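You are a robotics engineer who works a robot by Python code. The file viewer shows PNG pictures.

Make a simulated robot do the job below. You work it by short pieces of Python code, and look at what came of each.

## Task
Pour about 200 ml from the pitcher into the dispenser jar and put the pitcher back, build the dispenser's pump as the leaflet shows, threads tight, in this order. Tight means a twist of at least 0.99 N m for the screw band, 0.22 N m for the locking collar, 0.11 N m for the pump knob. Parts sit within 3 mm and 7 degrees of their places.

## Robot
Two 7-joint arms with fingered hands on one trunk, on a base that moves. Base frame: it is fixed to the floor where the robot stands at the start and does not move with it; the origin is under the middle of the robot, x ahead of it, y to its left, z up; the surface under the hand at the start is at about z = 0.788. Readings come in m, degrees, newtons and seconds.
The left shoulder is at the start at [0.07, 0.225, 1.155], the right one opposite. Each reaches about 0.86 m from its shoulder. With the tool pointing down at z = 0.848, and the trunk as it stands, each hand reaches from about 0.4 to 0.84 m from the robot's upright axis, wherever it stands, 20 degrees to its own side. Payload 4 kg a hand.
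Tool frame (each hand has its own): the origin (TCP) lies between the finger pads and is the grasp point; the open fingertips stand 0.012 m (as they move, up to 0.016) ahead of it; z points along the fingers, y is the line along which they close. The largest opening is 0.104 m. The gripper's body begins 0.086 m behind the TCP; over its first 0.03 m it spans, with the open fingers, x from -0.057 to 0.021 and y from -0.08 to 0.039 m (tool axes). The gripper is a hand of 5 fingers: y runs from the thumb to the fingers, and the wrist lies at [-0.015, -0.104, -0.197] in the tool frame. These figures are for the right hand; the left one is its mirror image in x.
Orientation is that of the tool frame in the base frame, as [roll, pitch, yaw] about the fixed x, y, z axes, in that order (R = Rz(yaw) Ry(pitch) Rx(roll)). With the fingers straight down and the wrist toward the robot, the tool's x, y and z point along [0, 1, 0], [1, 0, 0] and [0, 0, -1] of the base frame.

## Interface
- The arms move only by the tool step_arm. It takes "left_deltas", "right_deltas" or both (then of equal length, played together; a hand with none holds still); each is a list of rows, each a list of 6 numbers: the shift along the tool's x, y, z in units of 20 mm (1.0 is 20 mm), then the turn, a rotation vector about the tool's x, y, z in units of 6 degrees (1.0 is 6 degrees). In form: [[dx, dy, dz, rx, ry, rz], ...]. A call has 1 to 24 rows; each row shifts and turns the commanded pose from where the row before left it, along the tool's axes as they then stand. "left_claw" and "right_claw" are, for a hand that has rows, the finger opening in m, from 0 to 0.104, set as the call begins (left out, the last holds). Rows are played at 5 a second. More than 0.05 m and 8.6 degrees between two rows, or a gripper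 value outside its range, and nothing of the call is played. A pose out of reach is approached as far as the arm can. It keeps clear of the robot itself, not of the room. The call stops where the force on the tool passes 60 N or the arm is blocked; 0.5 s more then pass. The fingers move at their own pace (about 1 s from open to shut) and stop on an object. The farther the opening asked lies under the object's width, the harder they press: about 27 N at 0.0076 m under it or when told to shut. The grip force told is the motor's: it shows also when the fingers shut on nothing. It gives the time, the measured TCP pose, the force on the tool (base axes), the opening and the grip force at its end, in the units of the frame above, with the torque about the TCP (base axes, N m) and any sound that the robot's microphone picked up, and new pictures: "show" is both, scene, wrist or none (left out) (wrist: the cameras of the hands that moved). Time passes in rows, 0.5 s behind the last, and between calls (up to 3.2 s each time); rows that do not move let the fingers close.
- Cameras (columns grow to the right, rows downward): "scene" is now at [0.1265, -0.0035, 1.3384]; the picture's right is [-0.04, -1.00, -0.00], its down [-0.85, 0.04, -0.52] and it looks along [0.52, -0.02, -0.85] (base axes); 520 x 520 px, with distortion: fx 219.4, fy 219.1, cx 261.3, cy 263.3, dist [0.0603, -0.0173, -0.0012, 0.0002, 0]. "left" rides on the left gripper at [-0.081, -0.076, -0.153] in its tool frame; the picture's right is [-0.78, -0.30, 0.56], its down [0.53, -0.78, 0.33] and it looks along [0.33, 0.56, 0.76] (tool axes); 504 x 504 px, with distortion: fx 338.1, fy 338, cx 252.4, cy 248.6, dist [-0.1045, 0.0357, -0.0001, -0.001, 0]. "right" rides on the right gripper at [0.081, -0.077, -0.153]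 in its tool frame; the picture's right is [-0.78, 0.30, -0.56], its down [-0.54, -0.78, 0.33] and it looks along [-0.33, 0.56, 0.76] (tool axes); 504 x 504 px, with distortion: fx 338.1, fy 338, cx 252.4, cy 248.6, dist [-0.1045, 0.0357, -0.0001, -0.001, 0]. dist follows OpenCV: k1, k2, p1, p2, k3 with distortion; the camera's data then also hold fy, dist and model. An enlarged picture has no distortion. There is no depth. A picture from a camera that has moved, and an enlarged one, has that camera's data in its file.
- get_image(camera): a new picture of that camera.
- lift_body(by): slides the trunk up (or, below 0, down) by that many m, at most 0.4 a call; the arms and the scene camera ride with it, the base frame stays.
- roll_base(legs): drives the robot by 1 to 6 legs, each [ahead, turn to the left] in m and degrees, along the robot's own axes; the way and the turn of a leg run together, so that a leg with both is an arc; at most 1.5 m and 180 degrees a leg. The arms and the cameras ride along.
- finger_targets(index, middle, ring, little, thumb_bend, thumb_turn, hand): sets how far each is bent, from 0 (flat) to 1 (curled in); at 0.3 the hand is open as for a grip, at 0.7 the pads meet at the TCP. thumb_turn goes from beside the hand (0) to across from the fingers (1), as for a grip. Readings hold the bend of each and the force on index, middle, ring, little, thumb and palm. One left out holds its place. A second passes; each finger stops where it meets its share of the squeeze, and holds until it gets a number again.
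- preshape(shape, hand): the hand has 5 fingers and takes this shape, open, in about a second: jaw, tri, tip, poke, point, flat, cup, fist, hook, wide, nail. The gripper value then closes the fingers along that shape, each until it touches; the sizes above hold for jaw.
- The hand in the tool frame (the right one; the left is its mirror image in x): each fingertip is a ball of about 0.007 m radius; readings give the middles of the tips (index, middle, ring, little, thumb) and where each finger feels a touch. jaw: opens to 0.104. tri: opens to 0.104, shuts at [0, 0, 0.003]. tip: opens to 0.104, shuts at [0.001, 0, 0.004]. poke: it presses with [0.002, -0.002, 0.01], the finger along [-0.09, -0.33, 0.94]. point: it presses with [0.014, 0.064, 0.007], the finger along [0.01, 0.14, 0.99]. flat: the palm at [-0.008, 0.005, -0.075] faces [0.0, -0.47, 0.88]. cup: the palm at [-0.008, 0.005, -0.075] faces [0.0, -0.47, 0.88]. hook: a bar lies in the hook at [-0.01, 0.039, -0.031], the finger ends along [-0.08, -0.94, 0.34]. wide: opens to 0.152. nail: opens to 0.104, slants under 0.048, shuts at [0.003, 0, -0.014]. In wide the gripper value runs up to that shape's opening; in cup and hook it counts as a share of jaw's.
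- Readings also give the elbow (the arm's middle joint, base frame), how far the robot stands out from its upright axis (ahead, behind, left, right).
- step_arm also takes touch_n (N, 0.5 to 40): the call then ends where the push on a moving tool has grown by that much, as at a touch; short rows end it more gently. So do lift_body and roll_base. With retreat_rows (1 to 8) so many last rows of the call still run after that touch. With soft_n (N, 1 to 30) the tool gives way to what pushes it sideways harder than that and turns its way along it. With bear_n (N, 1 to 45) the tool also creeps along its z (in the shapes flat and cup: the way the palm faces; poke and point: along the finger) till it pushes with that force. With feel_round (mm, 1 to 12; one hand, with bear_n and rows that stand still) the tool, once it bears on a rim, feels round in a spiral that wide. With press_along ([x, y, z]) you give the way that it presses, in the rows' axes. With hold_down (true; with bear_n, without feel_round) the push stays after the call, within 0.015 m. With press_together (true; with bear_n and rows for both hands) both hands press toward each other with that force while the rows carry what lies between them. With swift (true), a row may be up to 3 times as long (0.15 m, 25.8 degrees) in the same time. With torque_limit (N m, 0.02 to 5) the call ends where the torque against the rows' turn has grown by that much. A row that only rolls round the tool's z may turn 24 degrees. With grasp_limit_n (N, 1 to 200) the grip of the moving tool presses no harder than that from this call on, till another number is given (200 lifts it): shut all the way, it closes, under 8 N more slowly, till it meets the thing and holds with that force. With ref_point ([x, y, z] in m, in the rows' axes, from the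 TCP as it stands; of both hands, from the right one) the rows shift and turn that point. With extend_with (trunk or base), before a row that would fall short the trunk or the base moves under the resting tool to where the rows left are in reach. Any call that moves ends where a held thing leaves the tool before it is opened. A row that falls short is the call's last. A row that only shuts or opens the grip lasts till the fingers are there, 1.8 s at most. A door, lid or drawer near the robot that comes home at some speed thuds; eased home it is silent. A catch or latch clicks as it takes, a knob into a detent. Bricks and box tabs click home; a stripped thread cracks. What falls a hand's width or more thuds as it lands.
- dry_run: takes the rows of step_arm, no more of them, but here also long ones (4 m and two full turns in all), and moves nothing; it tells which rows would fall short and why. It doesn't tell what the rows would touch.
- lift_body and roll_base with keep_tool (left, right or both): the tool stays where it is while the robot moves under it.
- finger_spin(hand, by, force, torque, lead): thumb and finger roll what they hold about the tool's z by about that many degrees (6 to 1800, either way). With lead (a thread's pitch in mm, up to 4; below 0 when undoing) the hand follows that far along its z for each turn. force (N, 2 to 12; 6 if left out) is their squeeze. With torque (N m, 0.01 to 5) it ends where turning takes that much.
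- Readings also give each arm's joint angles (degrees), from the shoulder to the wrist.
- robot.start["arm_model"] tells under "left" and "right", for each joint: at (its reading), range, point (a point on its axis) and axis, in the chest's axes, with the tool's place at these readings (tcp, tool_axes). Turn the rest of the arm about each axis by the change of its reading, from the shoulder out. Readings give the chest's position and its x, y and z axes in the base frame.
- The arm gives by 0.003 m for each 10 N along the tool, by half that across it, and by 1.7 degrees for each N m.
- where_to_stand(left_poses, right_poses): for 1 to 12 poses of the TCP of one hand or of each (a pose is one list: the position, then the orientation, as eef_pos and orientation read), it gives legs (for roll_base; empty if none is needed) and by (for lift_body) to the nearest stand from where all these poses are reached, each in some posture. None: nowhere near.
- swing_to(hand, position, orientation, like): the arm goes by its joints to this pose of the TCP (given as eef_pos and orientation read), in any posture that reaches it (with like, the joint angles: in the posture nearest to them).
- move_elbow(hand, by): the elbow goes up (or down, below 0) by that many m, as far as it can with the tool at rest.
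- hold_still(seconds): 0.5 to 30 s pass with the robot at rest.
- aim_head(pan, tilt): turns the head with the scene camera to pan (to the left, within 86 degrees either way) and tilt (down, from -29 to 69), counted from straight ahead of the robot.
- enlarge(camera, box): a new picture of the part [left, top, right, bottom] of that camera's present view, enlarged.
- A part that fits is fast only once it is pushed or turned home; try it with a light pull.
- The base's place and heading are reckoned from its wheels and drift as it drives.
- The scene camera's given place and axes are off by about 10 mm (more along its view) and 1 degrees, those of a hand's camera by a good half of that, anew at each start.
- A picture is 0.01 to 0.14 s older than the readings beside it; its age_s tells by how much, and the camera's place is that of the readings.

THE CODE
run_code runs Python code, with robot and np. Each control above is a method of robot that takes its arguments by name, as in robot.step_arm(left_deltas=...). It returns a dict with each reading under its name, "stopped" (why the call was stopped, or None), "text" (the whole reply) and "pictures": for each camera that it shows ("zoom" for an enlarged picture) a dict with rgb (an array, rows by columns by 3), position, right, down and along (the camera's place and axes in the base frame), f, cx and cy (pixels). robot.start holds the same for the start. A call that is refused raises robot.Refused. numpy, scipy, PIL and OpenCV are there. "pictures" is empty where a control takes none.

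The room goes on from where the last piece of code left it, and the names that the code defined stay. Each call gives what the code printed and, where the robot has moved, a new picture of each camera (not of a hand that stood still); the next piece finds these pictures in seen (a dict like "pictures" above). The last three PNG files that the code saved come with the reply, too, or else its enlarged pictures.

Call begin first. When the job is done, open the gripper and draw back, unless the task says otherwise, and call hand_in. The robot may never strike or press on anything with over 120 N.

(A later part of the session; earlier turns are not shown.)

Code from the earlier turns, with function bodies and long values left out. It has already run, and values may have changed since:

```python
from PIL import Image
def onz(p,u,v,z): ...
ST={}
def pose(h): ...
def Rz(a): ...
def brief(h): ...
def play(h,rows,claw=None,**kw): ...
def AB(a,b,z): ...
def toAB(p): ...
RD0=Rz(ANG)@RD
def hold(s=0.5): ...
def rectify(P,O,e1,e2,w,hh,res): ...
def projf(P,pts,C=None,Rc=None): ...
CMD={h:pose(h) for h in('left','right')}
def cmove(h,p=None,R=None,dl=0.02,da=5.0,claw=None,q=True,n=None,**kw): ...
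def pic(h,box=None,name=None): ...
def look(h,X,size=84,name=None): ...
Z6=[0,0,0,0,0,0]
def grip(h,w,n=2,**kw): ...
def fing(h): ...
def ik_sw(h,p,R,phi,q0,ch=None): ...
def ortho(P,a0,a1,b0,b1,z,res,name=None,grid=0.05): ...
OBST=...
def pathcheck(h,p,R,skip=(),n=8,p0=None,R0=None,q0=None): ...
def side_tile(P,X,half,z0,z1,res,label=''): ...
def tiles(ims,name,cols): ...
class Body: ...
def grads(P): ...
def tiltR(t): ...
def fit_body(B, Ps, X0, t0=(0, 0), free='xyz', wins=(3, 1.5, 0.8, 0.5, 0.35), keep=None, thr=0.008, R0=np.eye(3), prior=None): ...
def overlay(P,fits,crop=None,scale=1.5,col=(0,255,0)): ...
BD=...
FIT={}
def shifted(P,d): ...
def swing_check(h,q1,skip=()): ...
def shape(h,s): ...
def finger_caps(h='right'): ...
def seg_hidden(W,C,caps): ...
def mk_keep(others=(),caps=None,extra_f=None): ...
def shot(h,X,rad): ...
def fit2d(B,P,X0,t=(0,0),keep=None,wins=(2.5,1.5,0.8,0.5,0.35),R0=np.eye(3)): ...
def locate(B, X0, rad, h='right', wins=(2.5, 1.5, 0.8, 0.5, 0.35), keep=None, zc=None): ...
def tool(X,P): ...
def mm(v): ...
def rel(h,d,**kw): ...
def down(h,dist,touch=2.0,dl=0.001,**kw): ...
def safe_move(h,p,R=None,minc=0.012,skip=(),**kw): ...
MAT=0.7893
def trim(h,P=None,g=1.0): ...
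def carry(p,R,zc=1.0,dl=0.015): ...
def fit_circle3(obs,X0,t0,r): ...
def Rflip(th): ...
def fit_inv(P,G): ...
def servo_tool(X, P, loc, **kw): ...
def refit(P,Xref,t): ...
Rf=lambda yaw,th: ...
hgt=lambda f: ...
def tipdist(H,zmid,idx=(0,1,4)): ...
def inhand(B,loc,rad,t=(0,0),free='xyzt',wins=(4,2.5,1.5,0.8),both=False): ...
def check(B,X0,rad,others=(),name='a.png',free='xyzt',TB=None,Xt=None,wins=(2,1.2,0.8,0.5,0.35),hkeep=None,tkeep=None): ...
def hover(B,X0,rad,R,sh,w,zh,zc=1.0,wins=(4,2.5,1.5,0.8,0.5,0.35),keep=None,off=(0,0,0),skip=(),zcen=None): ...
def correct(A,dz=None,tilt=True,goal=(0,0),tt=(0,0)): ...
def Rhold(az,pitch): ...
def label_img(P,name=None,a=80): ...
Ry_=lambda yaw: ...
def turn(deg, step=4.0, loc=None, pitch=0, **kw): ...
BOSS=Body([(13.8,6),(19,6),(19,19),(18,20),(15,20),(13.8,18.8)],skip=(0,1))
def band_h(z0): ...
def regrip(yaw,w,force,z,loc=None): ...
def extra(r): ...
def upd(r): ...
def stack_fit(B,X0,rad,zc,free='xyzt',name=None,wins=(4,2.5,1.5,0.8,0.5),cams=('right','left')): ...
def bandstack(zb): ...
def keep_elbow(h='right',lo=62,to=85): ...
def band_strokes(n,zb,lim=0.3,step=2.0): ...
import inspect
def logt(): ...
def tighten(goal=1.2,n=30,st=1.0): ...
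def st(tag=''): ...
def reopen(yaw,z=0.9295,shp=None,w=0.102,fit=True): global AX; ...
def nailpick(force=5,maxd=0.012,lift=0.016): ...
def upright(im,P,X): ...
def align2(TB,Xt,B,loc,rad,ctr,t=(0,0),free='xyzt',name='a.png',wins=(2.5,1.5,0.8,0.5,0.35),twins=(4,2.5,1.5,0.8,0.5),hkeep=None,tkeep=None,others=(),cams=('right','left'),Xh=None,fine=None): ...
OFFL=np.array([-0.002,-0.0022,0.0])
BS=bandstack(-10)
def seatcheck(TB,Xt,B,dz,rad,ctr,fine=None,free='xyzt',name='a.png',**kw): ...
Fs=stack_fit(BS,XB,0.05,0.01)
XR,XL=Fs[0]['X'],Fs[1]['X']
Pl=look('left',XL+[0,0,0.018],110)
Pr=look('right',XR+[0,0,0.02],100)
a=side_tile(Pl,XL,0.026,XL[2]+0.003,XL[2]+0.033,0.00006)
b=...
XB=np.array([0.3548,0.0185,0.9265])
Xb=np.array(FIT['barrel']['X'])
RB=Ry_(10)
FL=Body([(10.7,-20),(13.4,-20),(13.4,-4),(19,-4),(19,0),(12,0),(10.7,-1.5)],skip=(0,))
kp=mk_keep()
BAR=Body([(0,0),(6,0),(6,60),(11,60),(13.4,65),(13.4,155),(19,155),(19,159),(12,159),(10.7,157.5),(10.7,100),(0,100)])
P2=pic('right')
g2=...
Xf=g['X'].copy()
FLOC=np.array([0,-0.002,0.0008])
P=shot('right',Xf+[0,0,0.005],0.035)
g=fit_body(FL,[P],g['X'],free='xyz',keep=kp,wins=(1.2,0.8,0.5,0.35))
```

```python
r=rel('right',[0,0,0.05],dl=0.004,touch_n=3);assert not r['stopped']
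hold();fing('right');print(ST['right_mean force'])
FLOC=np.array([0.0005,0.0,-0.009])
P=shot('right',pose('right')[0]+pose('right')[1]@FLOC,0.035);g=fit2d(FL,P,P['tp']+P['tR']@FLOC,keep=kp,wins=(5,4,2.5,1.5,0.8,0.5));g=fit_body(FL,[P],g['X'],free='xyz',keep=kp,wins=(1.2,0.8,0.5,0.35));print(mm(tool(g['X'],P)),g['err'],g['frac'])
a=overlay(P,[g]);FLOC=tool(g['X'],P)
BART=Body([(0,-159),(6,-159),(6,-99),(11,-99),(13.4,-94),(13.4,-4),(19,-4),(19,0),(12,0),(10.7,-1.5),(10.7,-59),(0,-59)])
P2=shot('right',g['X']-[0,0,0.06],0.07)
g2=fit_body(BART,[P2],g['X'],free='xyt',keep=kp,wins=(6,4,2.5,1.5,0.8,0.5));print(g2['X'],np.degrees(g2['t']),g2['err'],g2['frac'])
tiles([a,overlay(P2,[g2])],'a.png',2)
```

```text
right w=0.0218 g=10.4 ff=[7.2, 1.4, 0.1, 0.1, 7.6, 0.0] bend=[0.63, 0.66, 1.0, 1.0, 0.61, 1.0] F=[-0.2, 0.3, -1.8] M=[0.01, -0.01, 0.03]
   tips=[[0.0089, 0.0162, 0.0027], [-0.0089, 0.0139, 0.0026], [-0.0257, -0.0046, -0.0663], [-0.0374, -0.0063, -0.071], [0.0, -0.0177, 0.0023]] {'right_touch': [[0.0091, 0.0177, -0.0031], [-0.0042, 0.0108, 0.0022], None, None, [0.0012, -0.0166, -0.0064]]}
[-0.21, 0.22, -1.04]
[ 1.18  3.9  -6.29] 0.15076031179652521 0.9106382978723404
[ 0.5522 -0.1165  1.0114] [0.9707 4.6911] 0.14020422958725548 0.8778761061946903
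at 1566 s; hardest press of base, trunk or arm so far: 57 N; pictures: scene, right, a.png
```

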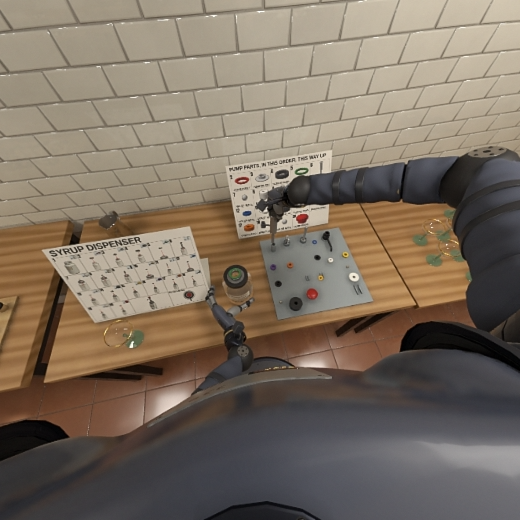

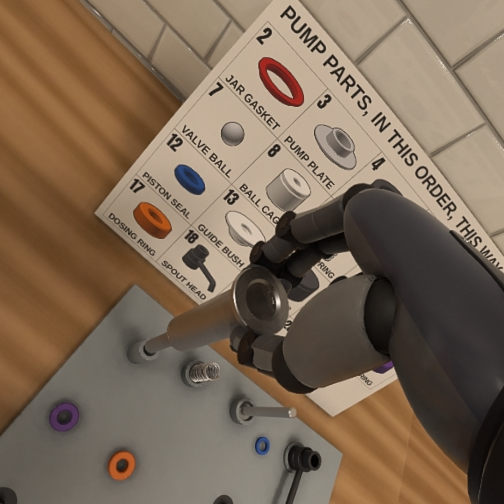

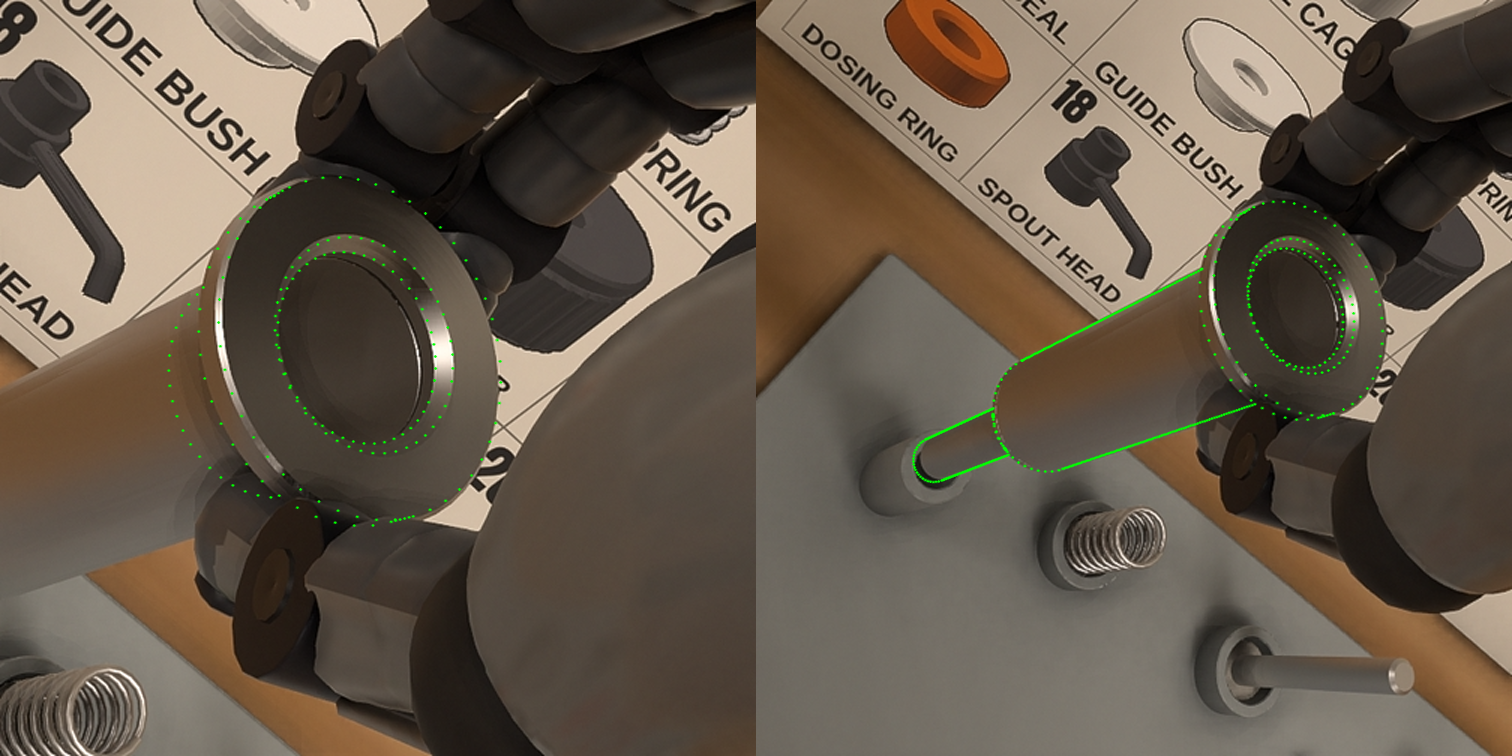

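```python
OBST['barrel']=(0.5109,-0.2271,0.011,0.834)
A=dict(loc=tool(g2['X'],P2),t=g2['t'],d=np.zeros(3))
rel('right',[0,0,0.06],dl=0.008);correct(A)
rel('right',[0,0,0.058],dl=0.008);fing('right')
p,R=CMD['right'];top=p+R@A['loc'];print(top)
cmove('right',p+np.r_[XB[:2]-top[:2],0],dl=0.008);hold();fing('right');brief('right')
BARB=Body([(0,0),(6,0),(6,60),(11,60),(13.4,65),(13.4,155),(19,155),(19,159),(12,159),(10.7,157.5),(10.7,100),(0,100)])
BSG=Body([(13.8,0),(30,-10),(40.5,-10),(41,-9.3),(41,8),(40,9),(29.7,9),(29,8.3),(29,6),(19,6),(19,19),(18,20),(13.8,20)],skip=(0,1,2,10,11,12))
def barrel_meas(top,t=(0,0),name='a.png'):
    hold();zc=max(XB[2]+0.02,top[2]-0.12);rad=0.065
    Ps=[shot(h,np.r_[XB[:2],zc],rad) for h in('right','left')];H0=dict(B=BART,X=top,R=tiltR(t));kp=mk_keep([H0]);G=[]
    for P in Ps:
        g=fit2d(BSG,P,XB+(OFFL if P['h']=='left' else 0),keep=kp,wins=(4,2.5,1.5,0.8,0.5));g=fit_body(BSG,[P],g['X'],free='xyz',keep=kp,wins=(2,1.2,0.8,0.5,0.35));G.append(g)
    X=G[0]['X'];Qs=[shifted(P,X-g['X']) for P,g in zip(Ps,G)];T=dict(B=BSG,X=X,R=np.eye(3))
    Q3=shot('right',top,0.03);Q3=shifted(Q3,(Ps[0]['position']-Q3['position']));
    kp=mk_keep([T],extra_f=lambda W,L,P:W[:,2]>X[2]+0.024)
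    H=fit_body(BART,Qs+[Q3],top,t,free='xyzt',keep=kp,wins=(5,3,2,1.2,0.8,0.5,0.35));H['T']=T;H['loc']=tool(H['X'],Ps[0]);ax=H['R'][:,2]
    H['at']=H['X']+ax*(X[2]+0.021-H['X'][2])/ax[2]-X
    print('  target',X,'L-R',mm(G[1]['X']-X),'top',H['X'],'axis at boss',mm(H['at']),'tilt',np.degrees(H['t']).round(2),'tube end z %.4f'%(H['X'][2]-0.159),'err %.2f frac %.2f'%(H['err'],H['frac']),'loc',mm(H['loc']))
    H['d']=H['X']-X
    tiles([overlay(Qs[0],[H,T],scale=1.3),upright(overlay(Qs[1],[H,T],scale=1.3),Qs[1],X)],name,2)
    return H
p,R=pose('right');H=barrel_meas(p+R@A['loc'])
```

```text
right w=0.0213 g=9.9 ff=[6.9, 1.2, 0.0, 0.0, 7.3, 0.1] bend=[0.63, 0.66, 1.0, 1.0, 0.61, 1.0] F=[-0.1, -0.1, -1.6] M=[-0.03, 0.01, 0.0]
   tips=[[0.0083, 0.0153, 0.0032], [-0.0083, 0.0123, 0.0033], [-0.0257, -0.0046, -0.0663], [-0.0374, -0.0063, -0.071], [0.0001, -0.0184, 0.0025]] {'right_touch': [[0.0072, 0.0154, -0.0021], [-0.0046, 0.0109, 0.0012], None, None, [0.0016, -0.0159, -0.004]]}
[ 0.5534 -0.1163  1.1305]
  right w=0.0203 g=10.0 ff=[7.0, 0.9, 0.0, 0.1, 7.2, 0.0] bend=[0.64, 0.66, 1.0, 1.0, 0.62, 1.0] F=[0.3, 0.2, -2.1] M=[-0.01, 0.02, 0.01]
   tips=[[0.0083, 0.0153, 0.0032], [-0.0083, 0.0123, 0.0033], [-0.0257, -0.0046, -0.0663], [-0.0374, -0.0063, -0.071], [0.0011, -0.0179, 0.0026]] {'right_touch': [[0.0078, 0.0137, -0.0005], [-0.0034, 0.0099, 0.0006], None, None, [0.0013, -0.016, -0.0029]]}
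right: t=1578.7 p=[0.3519 0.0161 1.1235] o=[175.0, 2.2, 111.6] F=[0.3, 0.2, -2.1] M=[-0.01, 0.02, 0.01] w=0.0203 g=10.0 ff=[7.0, 0.9, 0.0, 0.1, 7.2, 0.0] q=[79.7, 20.9, -100.8, 121.5, 32.2, -88.5, 95.4] el=[0.3505, -0.3232, 1.3572]
  target [0.3542 0.0185 0.9261] L-R [-4.11 -2.3   1.38] top [0.3518 0.0187 1.1333] axis at boss [-1.24  3.01 21.  ] tilt [ 0.86 -0.36] tube end z 0.9743 err 0.12 frac 0.44 loc [ 2.45  1.73 -9.19]
at 1579 s; hardest press of base, trunk or arm so far: 57 N; pictures: scene, right, a.png
```

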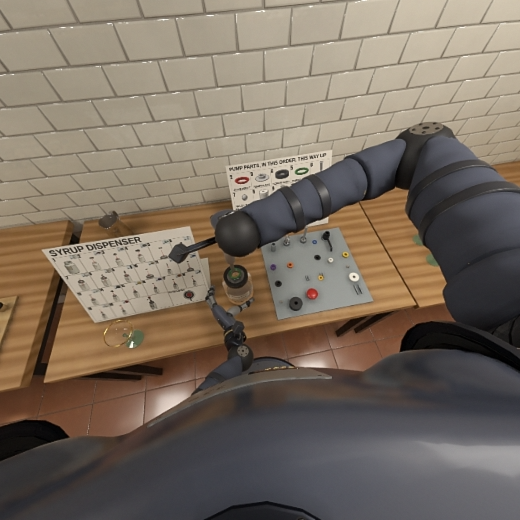

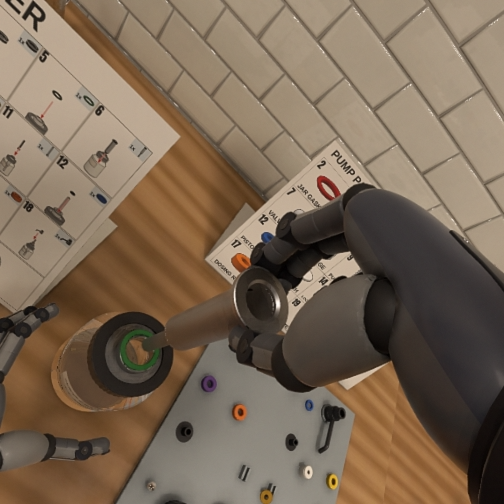

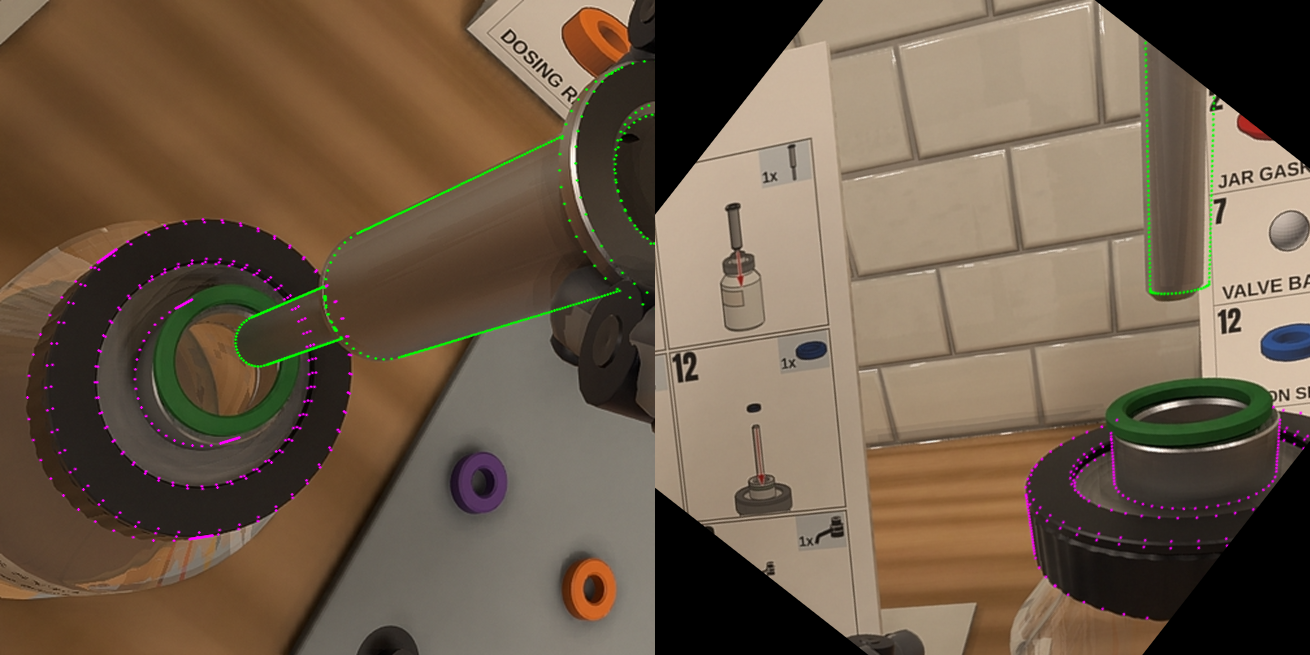

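```python
correct(H)
hit=down('right',0.073,touch=1.5,dl=0.004)
p,R=pose('right')
def barrel_meas(top,t=(0,0),name='a.png',zc=None,rad=0.05):
    hold();zc=XB[2]+0.028 if zc is None else zc
    Ps=[shot(h,np.r_[XB[:2],zc],rad) for h in('right','left')];H0=dict(B=BART,X=top,R=tiltR(t));kp=mk_keep([H0]);G=[]
    for P in Ps:
        g=fit2d(BSG,P,XB+(OFFL if P['h']=='left' else 0),keep=kp,wins=(4,2.5,1.5,0.8,0.5));g=fit_body(BSG,[P],g['X'],free='xyz',keep=kp,wins=(2,1.2,0.8,0.5,0.35))
        g=fit2d(BOSS,P,g['X'],keep=mk_keep([H0],extra_f=lambda W,L,P:L[:,2]<0.0175),wins=(1.0,0.7,0.5)) if P['h']=='left' else g;G.append(g)
    X=G[0]['X'];Qs=[shifted(P,X-g['X']) for P,g in zip(Ps,G)];T=dict(B=BSG,X=X,R=np.eye(3))
    Q3=shot('right',top,0.03);Q3=shifted(Q3,(Ps[0]['position']-Q3['position']));
    kp=mk_keep([T],extra_f=lambda W,L,P:W[:,2]>X[2]+0.026)
    H=fit_body(BART,Qs+[Q3],top,t,free='xyzt',keep=kp,wins=(4,3,2,1.2,0.8,0.5,0.35));H['T']=T;H['loc']=tool(H['X'],Ps[0]);ax=H['R'][:,2]
    H['at']=H['X']+ax*(X[2]+0.021-H['X'][2])/ax[2]-X
    print('  target',X,'L-R',mm(G[1]['X']-X),'top',H['X'],'axis at boss',mm(H['at']),'tilt',np.degrees(H['t']).round(2),'body end z %.4f'%(H['X'][2]-0.099),'err %.2f frac %.2f'%(H['err'],H['frac']),'loc',mm(H['loc']))
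    H['d']=H['X']-X;H['Qs']=Qs
    tiles([overlay(Qs[0],[H,T],scale=1.3),upright(overlay(Qs[1],[H,T],scale=1.3),Qs[1],X)],name,2)
    return H
H=barrel_meas(p+R@H['loc']);fing('right')
```

```text
down: hit=False z=1.0506 F=[0.0, 0.3, -1.6] ff=[6.2, 1.1, 0.0, 0.0, 7.0, 0.1]
  target [0.3546 0.0181 0.9258] L-R [-2.43 -2.05 -0.49] top [0.3535 0.0194 1.0638] axis at boss [-1.48  0.86 21.  ] tilt [-0.19  0.16] body end z 0.9648 err 0.06 frac 0.54 loc [  3.96   0.33 -12.77]
  right w=0.021 g=10.1 ff=[6.3, 1.2, 0.1, 0.0, 6.8, 0.1] bend=[0.64, 0.66, 1.0, 1.0, 0.61, 1.0] F=[-0.2, -0.6, -0.9] M=[0.0, 0.03, 0.01]
   tips=[[0.0083, 0.0153, 0.0032], [-0.0083, 0.0123, 0.0033], [-0.0257, -0.0046, -0.0663], [-0.0374, -0.0063, -0.071], [-0.0001, -0.0182, 0.0017]] {'right_touch': [[0.0081, 0.014, 0.0003], [-0.0041, 0.0101, 0.0012], None, None, [0.0008, -0.0157, -0.0019]]}
at 1585 s; hardest press of base, trunk or arm so far: 57 N; pictures: scene, right, a.png
```

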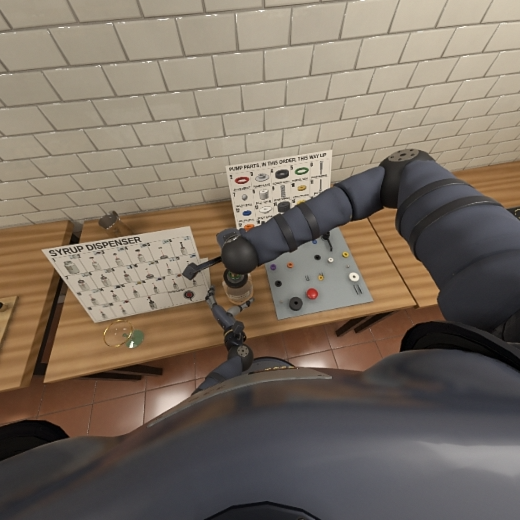

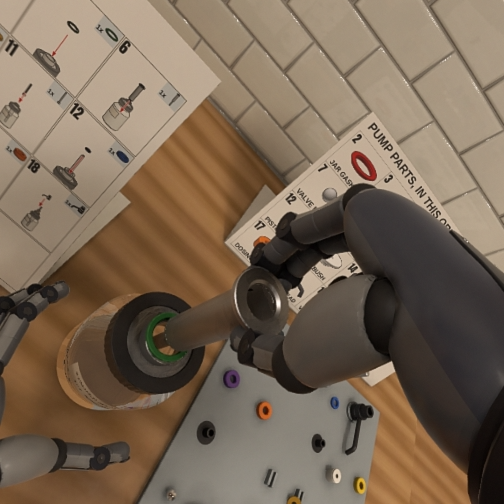

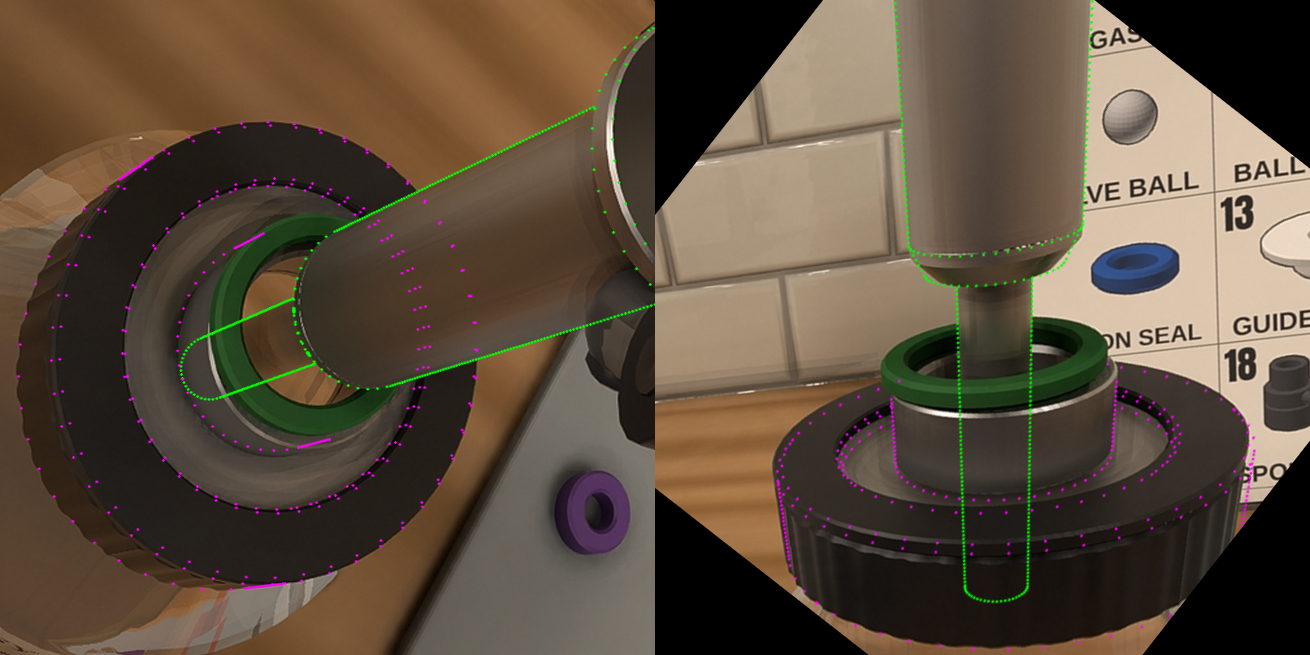

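```python
rel('right',np.r_[np.array([0.0002,0.0003])-H['at'][:2],0],dl=0.001)
hit=down('right',0.028,touch=2.0,dl=0.002);hold();print(ST['right_mean force']);fing('right')
if not hit:
    hit=down('right',0.058,touch=2.5,dl=0.003);hold();print(ST['right_mean force']);fing('right')
look('left',XB+[0,0,0.03],170,'a.png');
```

```text
down: hit=False z=1.0230 F=[-0.2, -0.2, -1.6] ff=[5.8, 1.8, 0.1, 0.1, 7.2, 0.0]
[-0.06, 0.11, -1.23]
  right w=0.0208 g=9.9 ff=[5.9, 1.9, 0.0, 0.1, 7.2, 0.1] bend=[0.64, 0.67, 1.0, 1.0, 0.61, 1.0] F=[-1.1, 0.8, -1.4] M=[0.02, 0.02, -0.02]
   tips=[[0.0081, 0.0157, 0.0027], [-0.0083, 0.0123, 0.0033], [-0.0257, -0.0046, -0.0663], [-0.0374, -0.0063, -0.071], [-0.0001, -0.0182, 0.0017]] {'right_touch': [[0.0077, 0.0127, 0.001], [-0.0049, 0.0102, 0.0009], None, None, [0.0007, -0.0146, 0.0008]]}
  down: hit=False z=0.9651 F=[-0.2, 0.0, -0.8] ff=[5.5, 1.4, 0.1, 0.0, 6.7, 0.0]
[0.29, 0.06, -1.18]
  right w=0.0189 g=9.8 ff=[5.9, 1.7, 0.0, 0.0, 7.4, 0.1] bend=[0.64, 0.67, 1.0, 1.0, 0.62, 1.0] F=[-0.6, -0.1, -1.0] M=[-0.03, 0.06, -0.04]
   tips=[[0.0083, 0.0153, 0.0032], [-0.0086, 0.0124, 0.0032], [-0.0257, -0.0046, -0.0663], [-0.0374, -0.0063, -0.071], [0.0004, -0.018, 0.0025]] {'right_touch': [[0.0079, 0.0134, 0.0013], [-0.005, 0.0096, 0.0003], None, None, [0.0007, -0.0149, -0.0002]]}
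at 1594 s; hardest press of base, trunk or arm so far: 57 N; pictures: scene, right, a.png
```

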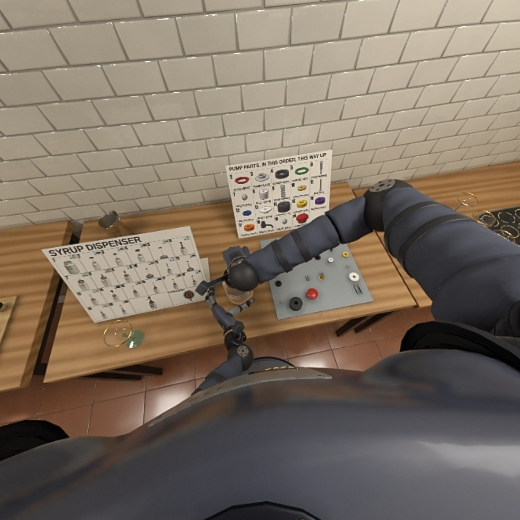

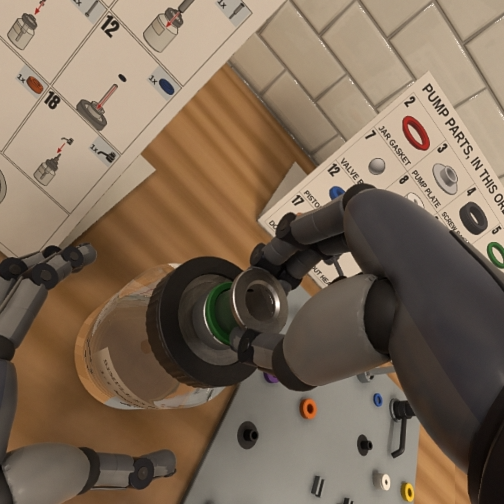

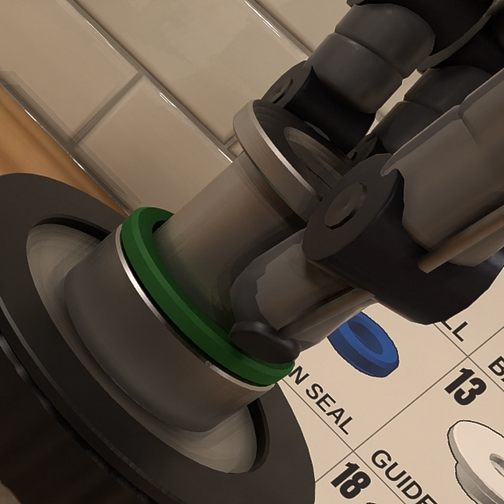

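```python
rel('right',[0,0,-0.002],dl=0.001)
for w in (0.024,0.0275,0.031,0.0345,0.038,0.042,0.05):
    r=play('right',[Z6]*2,claw=w);print(w,ST['right_gripper_width'],ST['right_finger forces'],ST['right_wrist_force'],[l for l in r['text'].split('\n') if 'sound' in l.lower()])
rel('right',[0,0,0.02],dl=0.005);hold()
Pl=look('left',XB+[0,0,0.02],120);XL=XB+OFFL
a=side_tile(Pl,XL,0.028,XL[2]+0.003,XL[2]+0.04,0.00007)
Pr=look('right',XB+[0,0,0.025],110)
tiles([a,np.asarray(Pr['rgb']).astype(np.uint8)],'a.png',2)
```

```text
0.024 0.022 [0.5, 0.2, 0.0, 0.1, 0.5, 0.0] [-0.5, 0.2, -1.1] []
0.0275 0.0293 [0.4, 0.1, 0.0, 0.1, 0.4, 0.0] [-0.2, -0.6, -0.6] []
0.031 0.0313 [0.0, 0.0, 0.1, 0.1, 0.4, 0.0] [-0.1, -0.6, 0.1] []
0.0345 0.0334 [0.1, 0.0, 0.0, 0.1, 0.0, 0.0] [0.5, 0.1, 0.6] []
0.038 0.0364 [0.0, 0.0, 0.0, 0.0, 0.0, 0.1] [0.5, -0.7, 0.0] []
0.042 0.0408 [0.1, 0.0, 0.1, 0.0, 0.0, 0.0] [0.7, 0.4, 0.1] []
0.05 0.0484 [0.1, 0.0, 0.0, 0.0, 0.1, 0.0] [-0.1, -0.1, -0.6] []
at 1602 s; hardest press of base, trunk or arm so far: 57 N; pictures: scene, right, a.png
```

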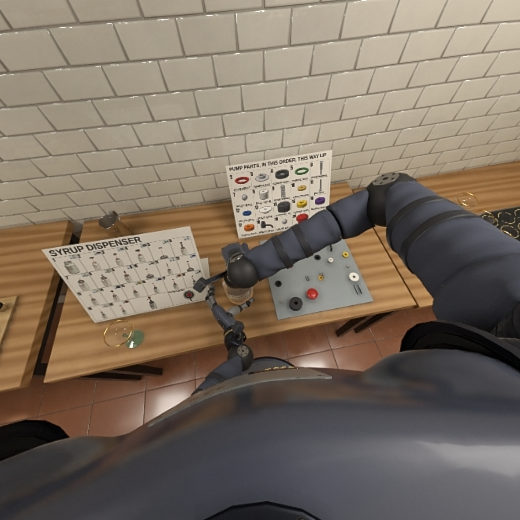

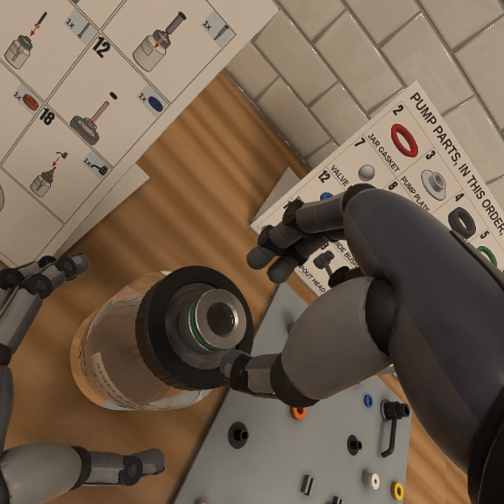

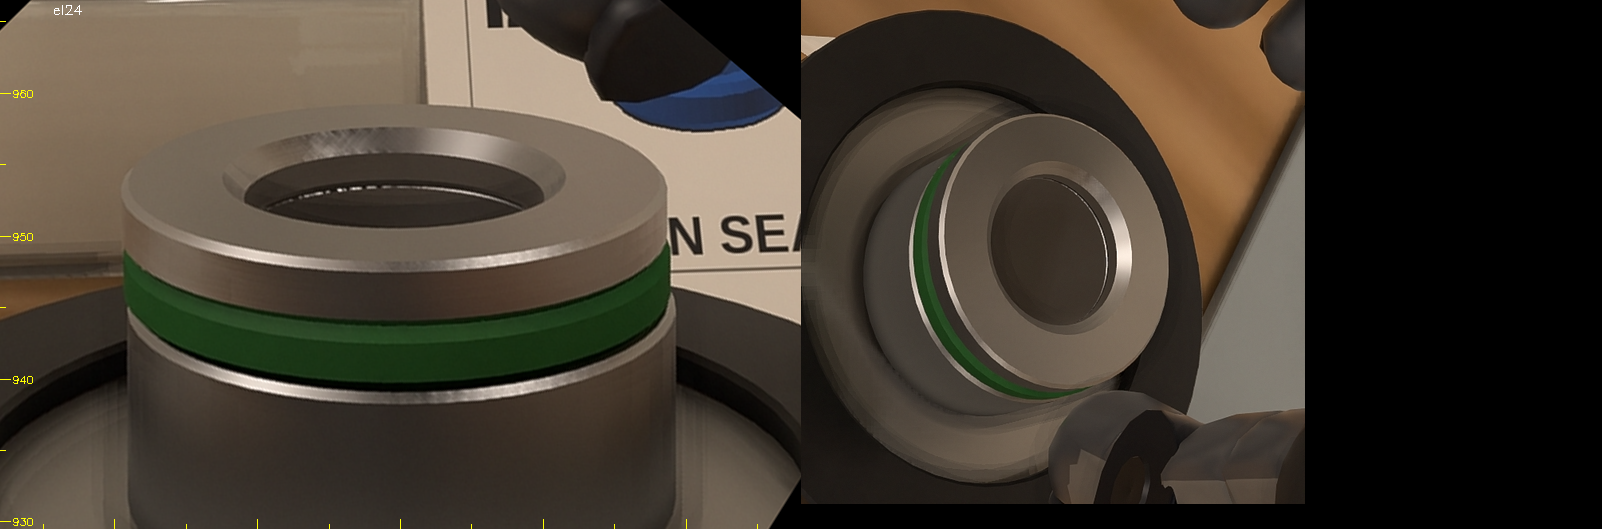

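```python
OBST['jar']=(*toAB(XB)[:2],0.052,0.955)
cmove('right',np.r_[CMD['right'][0][:2],1.0],Rz(10)@RD0,dl=0.01)
shape('right','nail');play('right',[Z6],claw=0.024)
X1=AB(0.29,-0.195,MAT);R1=Rz(0)@RD0
print(pathcheck('right',np.r_[X1[:2],1.0],R1),pathcheck('right',np.r_[X1[:2],0.79],R1,p0=np.r_[X1[:2],1.0],R0=R1,skip=('table',)))
safe_move('right',np.r_[X1[:2],1.0],R1);safe_move('right',np.r_[X1[:2],0.85],R1,dl=0.012);hold();brief('right');keep_elbow()
P=look('right',X1,150,'a.png');print(type(BD['ball1']),P['cx'],P['cy'],projf(P,X1+[0,0,0.006]))
```

```text
((np.float64(0.033), 'jar'), np.float64(0.0), array([  66.,   43., -114.,  128.,   12.,  -79.,  105.])) ((np.float64(0.016), 'other'), np.float64(0.0), array([  46.,   29., -119.,   88.,   -6.,  -59.,  119.]))
right: t=1611.4 p=[ 0.3243 -0.1308  0.8501] o=[-180.0, -0.3, 102.0] F=[0.4, 0.5, -0.5] M=[0.0, -0.01, -0.02] w=0.0237 g=0.1 ff=[0.0, 0.0, 0.0, 0.1, 0.1, 0.0] q=[52.3, 33.7, -119.1, 101.7, -2.0, -65.0, 114.8] el=[0.2774, -0.4094, 1.2339]
<class 'Ball'> 400.4 -10.4 [[272.5711 240.8513]]
at 1611 s; hardest press of base, trunk or arm so far: 57 N; pictures: scene, right, a.png
```

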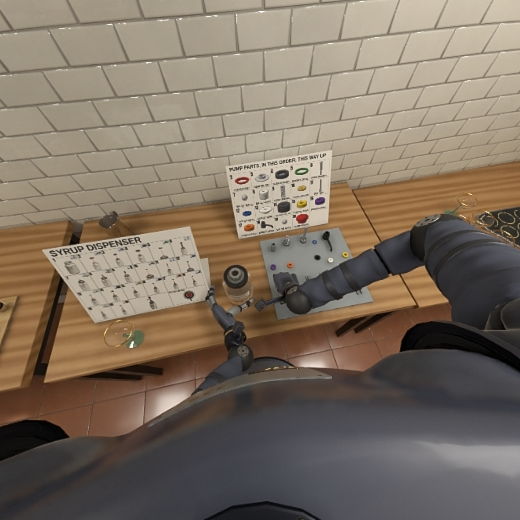

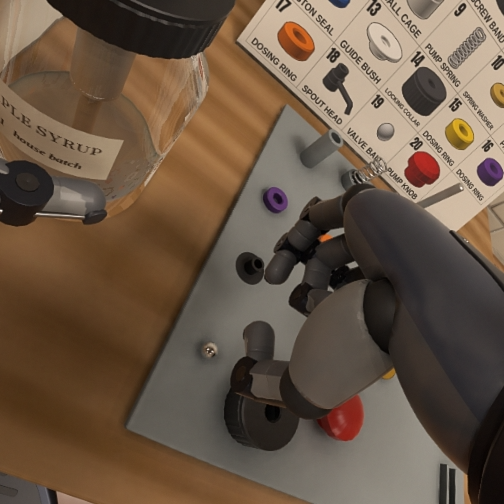

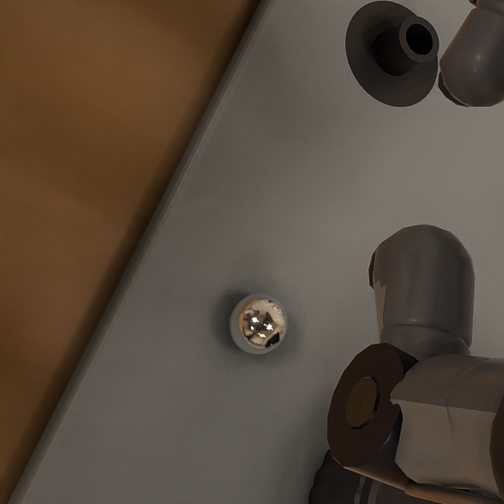

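```python
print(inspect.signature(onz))
X1=onz(P,259.3,324,MAT+0.006)-[0,0,0.006];print(toAB(X1))
F=locate(BD['ball1'],X1,0.02,wins=(1.5,0.8,0.5));print(toAB(F['X']),F['err'],F['frac']);trim('right',F['P'],0.7);X1=F['X'].copy()
NL=np.array([0.002,-0.0008,-0.008])
print(pathcheck('right',X1-R1@NL+[0,0,0.008],R1,skip=('table','collar')))
cmove('right',np.r_[(X1-R1@NL)[:2],0.83],R1,dl=0.006)
r=cmove('right',np.r_[(X1-R1@NL)[:2],0.797],R1,dl=0.005,touch_n=2.5);hold();brief('right');fing('right')
F=locate(BD['ball1'],X1,0.03,wins=(1.5,0.8,0.5));print(mm(tool(F['X'],F['P'])),F['err'],F['frac']);Image.fromarray(overlay(F['P'],[F])).save('a.png')
```

```text
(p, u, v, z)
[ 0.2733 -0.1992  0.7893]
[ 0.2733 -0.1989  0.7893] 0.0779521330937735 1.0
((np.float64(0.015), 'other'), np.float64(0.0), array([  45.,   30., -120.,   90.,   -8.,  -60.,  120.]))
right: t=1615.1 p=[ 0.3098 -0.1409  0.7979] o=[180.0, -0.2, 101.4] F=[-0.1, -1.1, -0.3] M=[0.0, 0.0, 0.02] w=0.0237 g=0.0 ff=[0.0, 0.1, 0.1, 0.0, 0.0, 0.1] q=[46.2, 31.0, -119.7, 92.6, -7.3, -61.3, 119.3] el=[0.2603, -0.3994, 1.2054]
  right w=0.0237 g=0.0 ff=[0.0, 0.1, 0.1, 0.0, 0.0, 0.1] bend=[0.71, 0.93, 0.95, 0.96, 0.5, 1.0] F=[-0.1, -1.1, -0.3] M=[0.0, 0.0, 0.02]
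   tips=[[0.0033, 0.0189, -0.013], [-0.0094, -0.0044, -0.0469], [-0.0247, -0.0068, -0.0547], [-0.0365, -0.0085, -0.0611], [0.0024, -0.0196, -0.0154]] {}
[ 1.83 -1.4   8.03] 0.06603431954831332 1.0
at 1615 s; hardest press of base, trunk or arm so far: 57 N; pictures: scene, right, a.png
```

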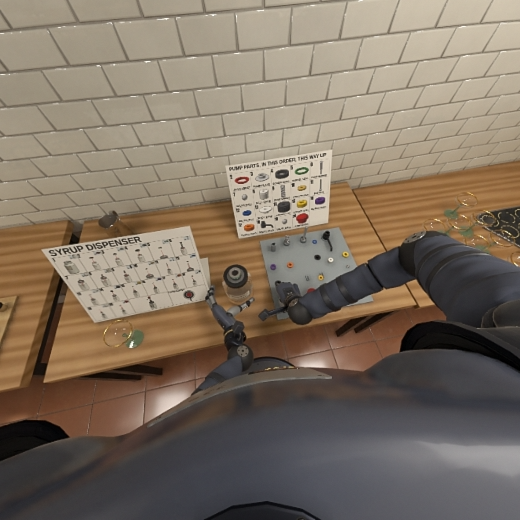

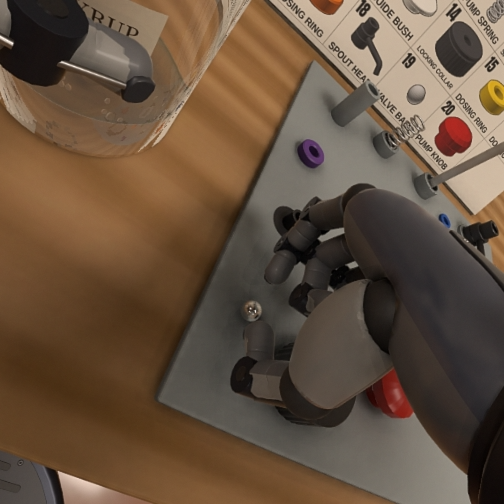

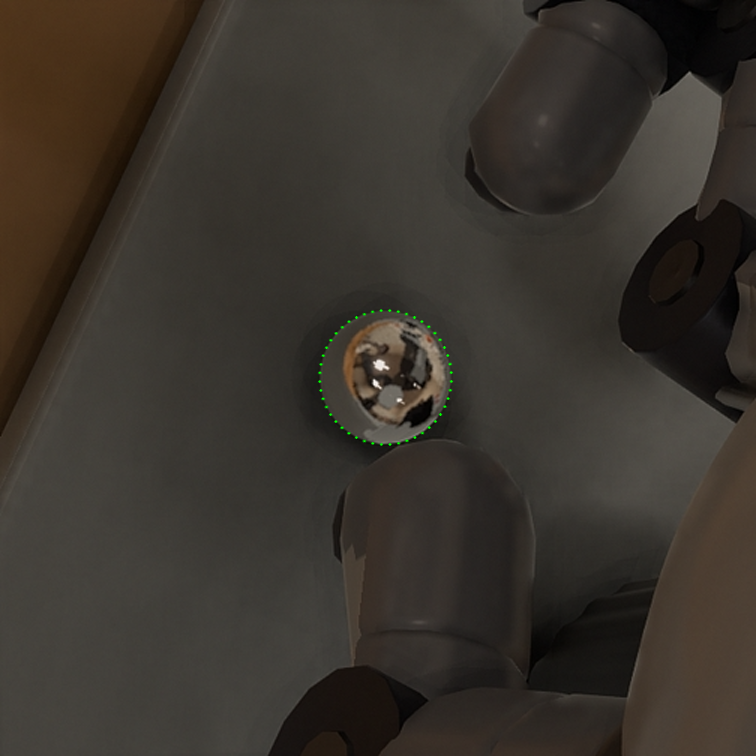

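```python
servo_tool(F['X'],F['P'],[0.0028,-0.0006,0.0],dl=0.002)
nailpick(force=4,lift=0.02)
p,R=pose('right');BL=np.array([0.003,-0.0005,-0.0075])
P=shot('right',p+R@BL+[0,0,0.006],0.025);g=fit2d(BD['ball1'],P,P['tp']+P['tR']@BL,keep=mk_keep(),wins=(2.5,1.5,0.8,0.5));print(mm(tool(g['X'],P)),g['err'],g['frac']);Image.fromarray(overlay(P,[g])).save('a.png')
```

```text
['stopped in row 11 (right hand): the force on the tool changed by as much as was asked; the commanded pose now ']
  down: hit=True z=0.7808 F=[0.8, -1.1, 1.1] ff=[1.9, 0.0, 0.0, 0.0, 0.1, 0.0]
[ 0.3103 -0.1422  0.7811] [1.0, -0.2, 2.6]
  right w=0.0238 g=0.2 ff=[2.6, 0.1, 0.0, 0.0, 0.0, 0.0] bend=[0.71, 0.93, 0.95, 0.96, 0.5, 1.0] F=[1.0, -0.2, 2.6] M=[0.0, -0.08, -0.01]
   tips=[[0.0013, 0.0181, -0.0151], [-0.0094, -0.0044, -0.0469], [-0.0247, -0.0068, -0.0547], [-0.0365, -0.0085, -0.0611], [0.0024, -0.0196, -0.0154]] {'right_touch': [[0.0063, 0.0145, -0.0066], None, None, None, None]}
[ 0.3079 -0.1413  0.7806]
  right w=0.0081 g=4.5 ff=[6.6, 0.1, 0.1, 0.1, 3.8, 0.0] bend=[0.75, 0.98, 0.99, 1.0, 0.5, 1.0] F=[0.6, -1.0, 3.7] M=[0.03, -0.03, 0.01]
   tips=[[0.0039, 0.0098, -0.0144], [-0.0088, -0.0048, -0.0553], [-0.0254, -0.0065, -0.0624], [-0.0371, -0.0066, -0.067], [0.0022, -0.013, -0.0155]] {'right_touch': [[0.0052, 0.008, -0.0115], None, None, None, [0.0035, -0.0073, -0.0136]]}
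  right w=0.0079 g=3.9 ff=[3.2, 0.1, 0.0, 0.0, 3.2, 0.1] bend=[0.74, 0.98, 1.0, 1.0, 0.5, 1.0] F=[-0.4, 0.4, 0.5] M=[0.03, 0.0, 0.03]
   tips=[[0.0025, 0.0105, -0.0144], [-0.0088, -0.0048, -0.0553], [-0.0254, -0.0065, -0.0624], [-0.0371, -0.0066, -0.067], [0.0022, -0.013, -0.0155]] {'right_touch': [[0.0031, 0.005, -0.0125], None, None, None, [0.0028, -0.0073, -0.0142]]}
[ 2.74 -1.58 -7.07] 0.13058243322852028 1.0
at 1623 s; hardest press of base, trunk or arm so far: 57 N; pictures: scene, right, a.png
```

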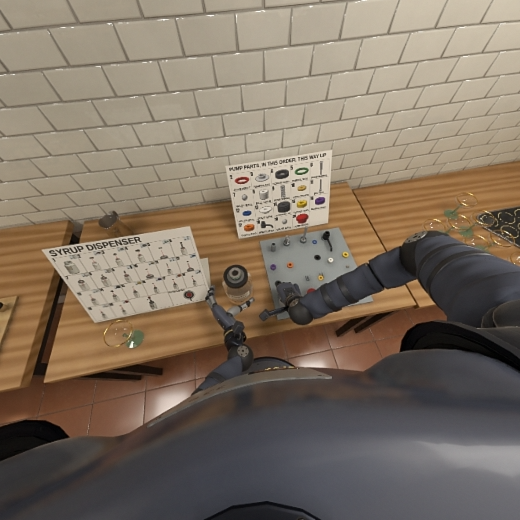

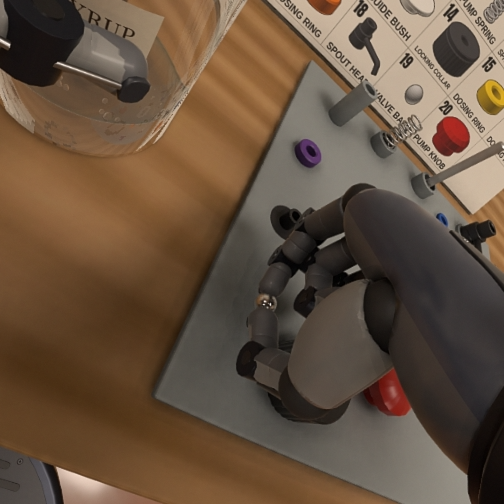

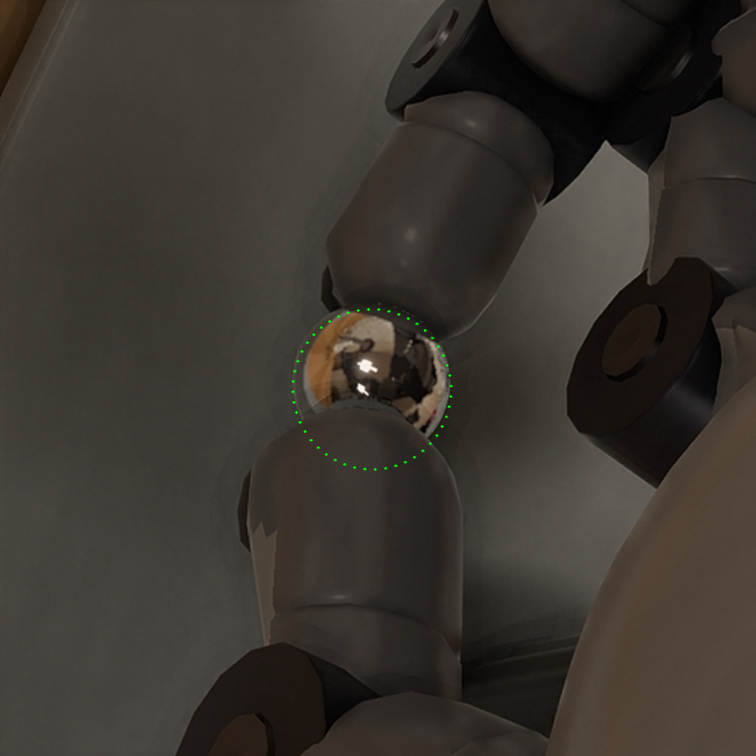

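```python
BL=tool(g['X'],P)
STK=Body([(10.7,0),(30,-10),(40.5,-10),(41,-9.3),(41,8),(40,9),(29.7,9),(29,8.3),(29,6),(19,6),(19,26.4),(18.4,27),(12,27),(10.5,25.5)],skip=(0,1,2))
MOUTH=Body([(10.5,10),(19,10),(19,26.4),(18.4,27),(12,27),(10.5,25.5)],skip=(0,1))
cmove('right',np.r_[CMD['right'][0][:2],0.975],dl=0.008);fing('right')
RJ=Rz(10)@RD0
cmove('right',np.r_[XB[:2],0.975]-RJ@BL*[1,1,0],RJ,dl=0.008,da=2);keep_elbow()
cmove('right',np.r_[XB[:2],XB[2]+0.027+0.008]-RJ@BL,RJ,dl=0.004);fing('right')
A=align2(STK,XB,BD['ball1'],BL,0.045,0.018,free='xyz',fine=MOUTH)
```

```text
right w=0.0081 g=4.2 ff=[2.8, 0.0, 0.1, 0.0, 2.8, 0.1] bend=[0.75, 0.98, 1.0, 1.0, 0.5, 1.0] F=[-0.9, 0.0, 0.2] M=[-0.01, -0.01, -0.01]
   tips=[[0.0038, 0.0096, -0.0138], [-0.0095, -0.0027, -0.0546], [-0.0254, -0.0065, -0.0624], [-0.0371, -0.0066, -0.067], [0.0037, -0.0142, -0.0145]] {'right_touch': [[0.0039, 0.0043, -0.0139], None, None, None, [0.0026, -0.0067, -0.0142]]}
  right w=0.0083 g=3.4 ff=[3.3, 0.0, 0.0, 0.0, 3.2, 0.0] bend=[0.75, 0.98, 1.0, 1.0, 0.5, 1.0] F=[-0.2, 0.4, -0.1] M=[0.02, -0.02, 0.03]
   tips=[[0.0038, 0.0096, -0.0138], [-0.0095, -0.0027, -0.0546], [-0.0254, -0.0065, -0.0624], [-0.0371, -0.0066, -0.067], [0.0023, -0.0132, -0.015]] {'right_touch': [[0.0029, 0.0055, -0.0137], None, None, None, [0.003, -0.0066, -0.0139]]}
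  target [0.3543 0.0182 0.9274] L-R [-3.55 -1.79  0.56] fine [array([ 0.  , -0.04,  0.01]), array([0.  , 0.12, 0.03])] err [(0.06, 0.91), (0.1, 0.88)] 
  held-target mm [ 1.31  0.04 32.36] tilt [0. 0.] res [0.07 0.07] err 0.05 frac 0.84 loc [ 2.98 -1.02 -6.21]
at 1635 s; hardest press of base, trunk or arm so far: 57 N; pictures: scene, right, a.png
```

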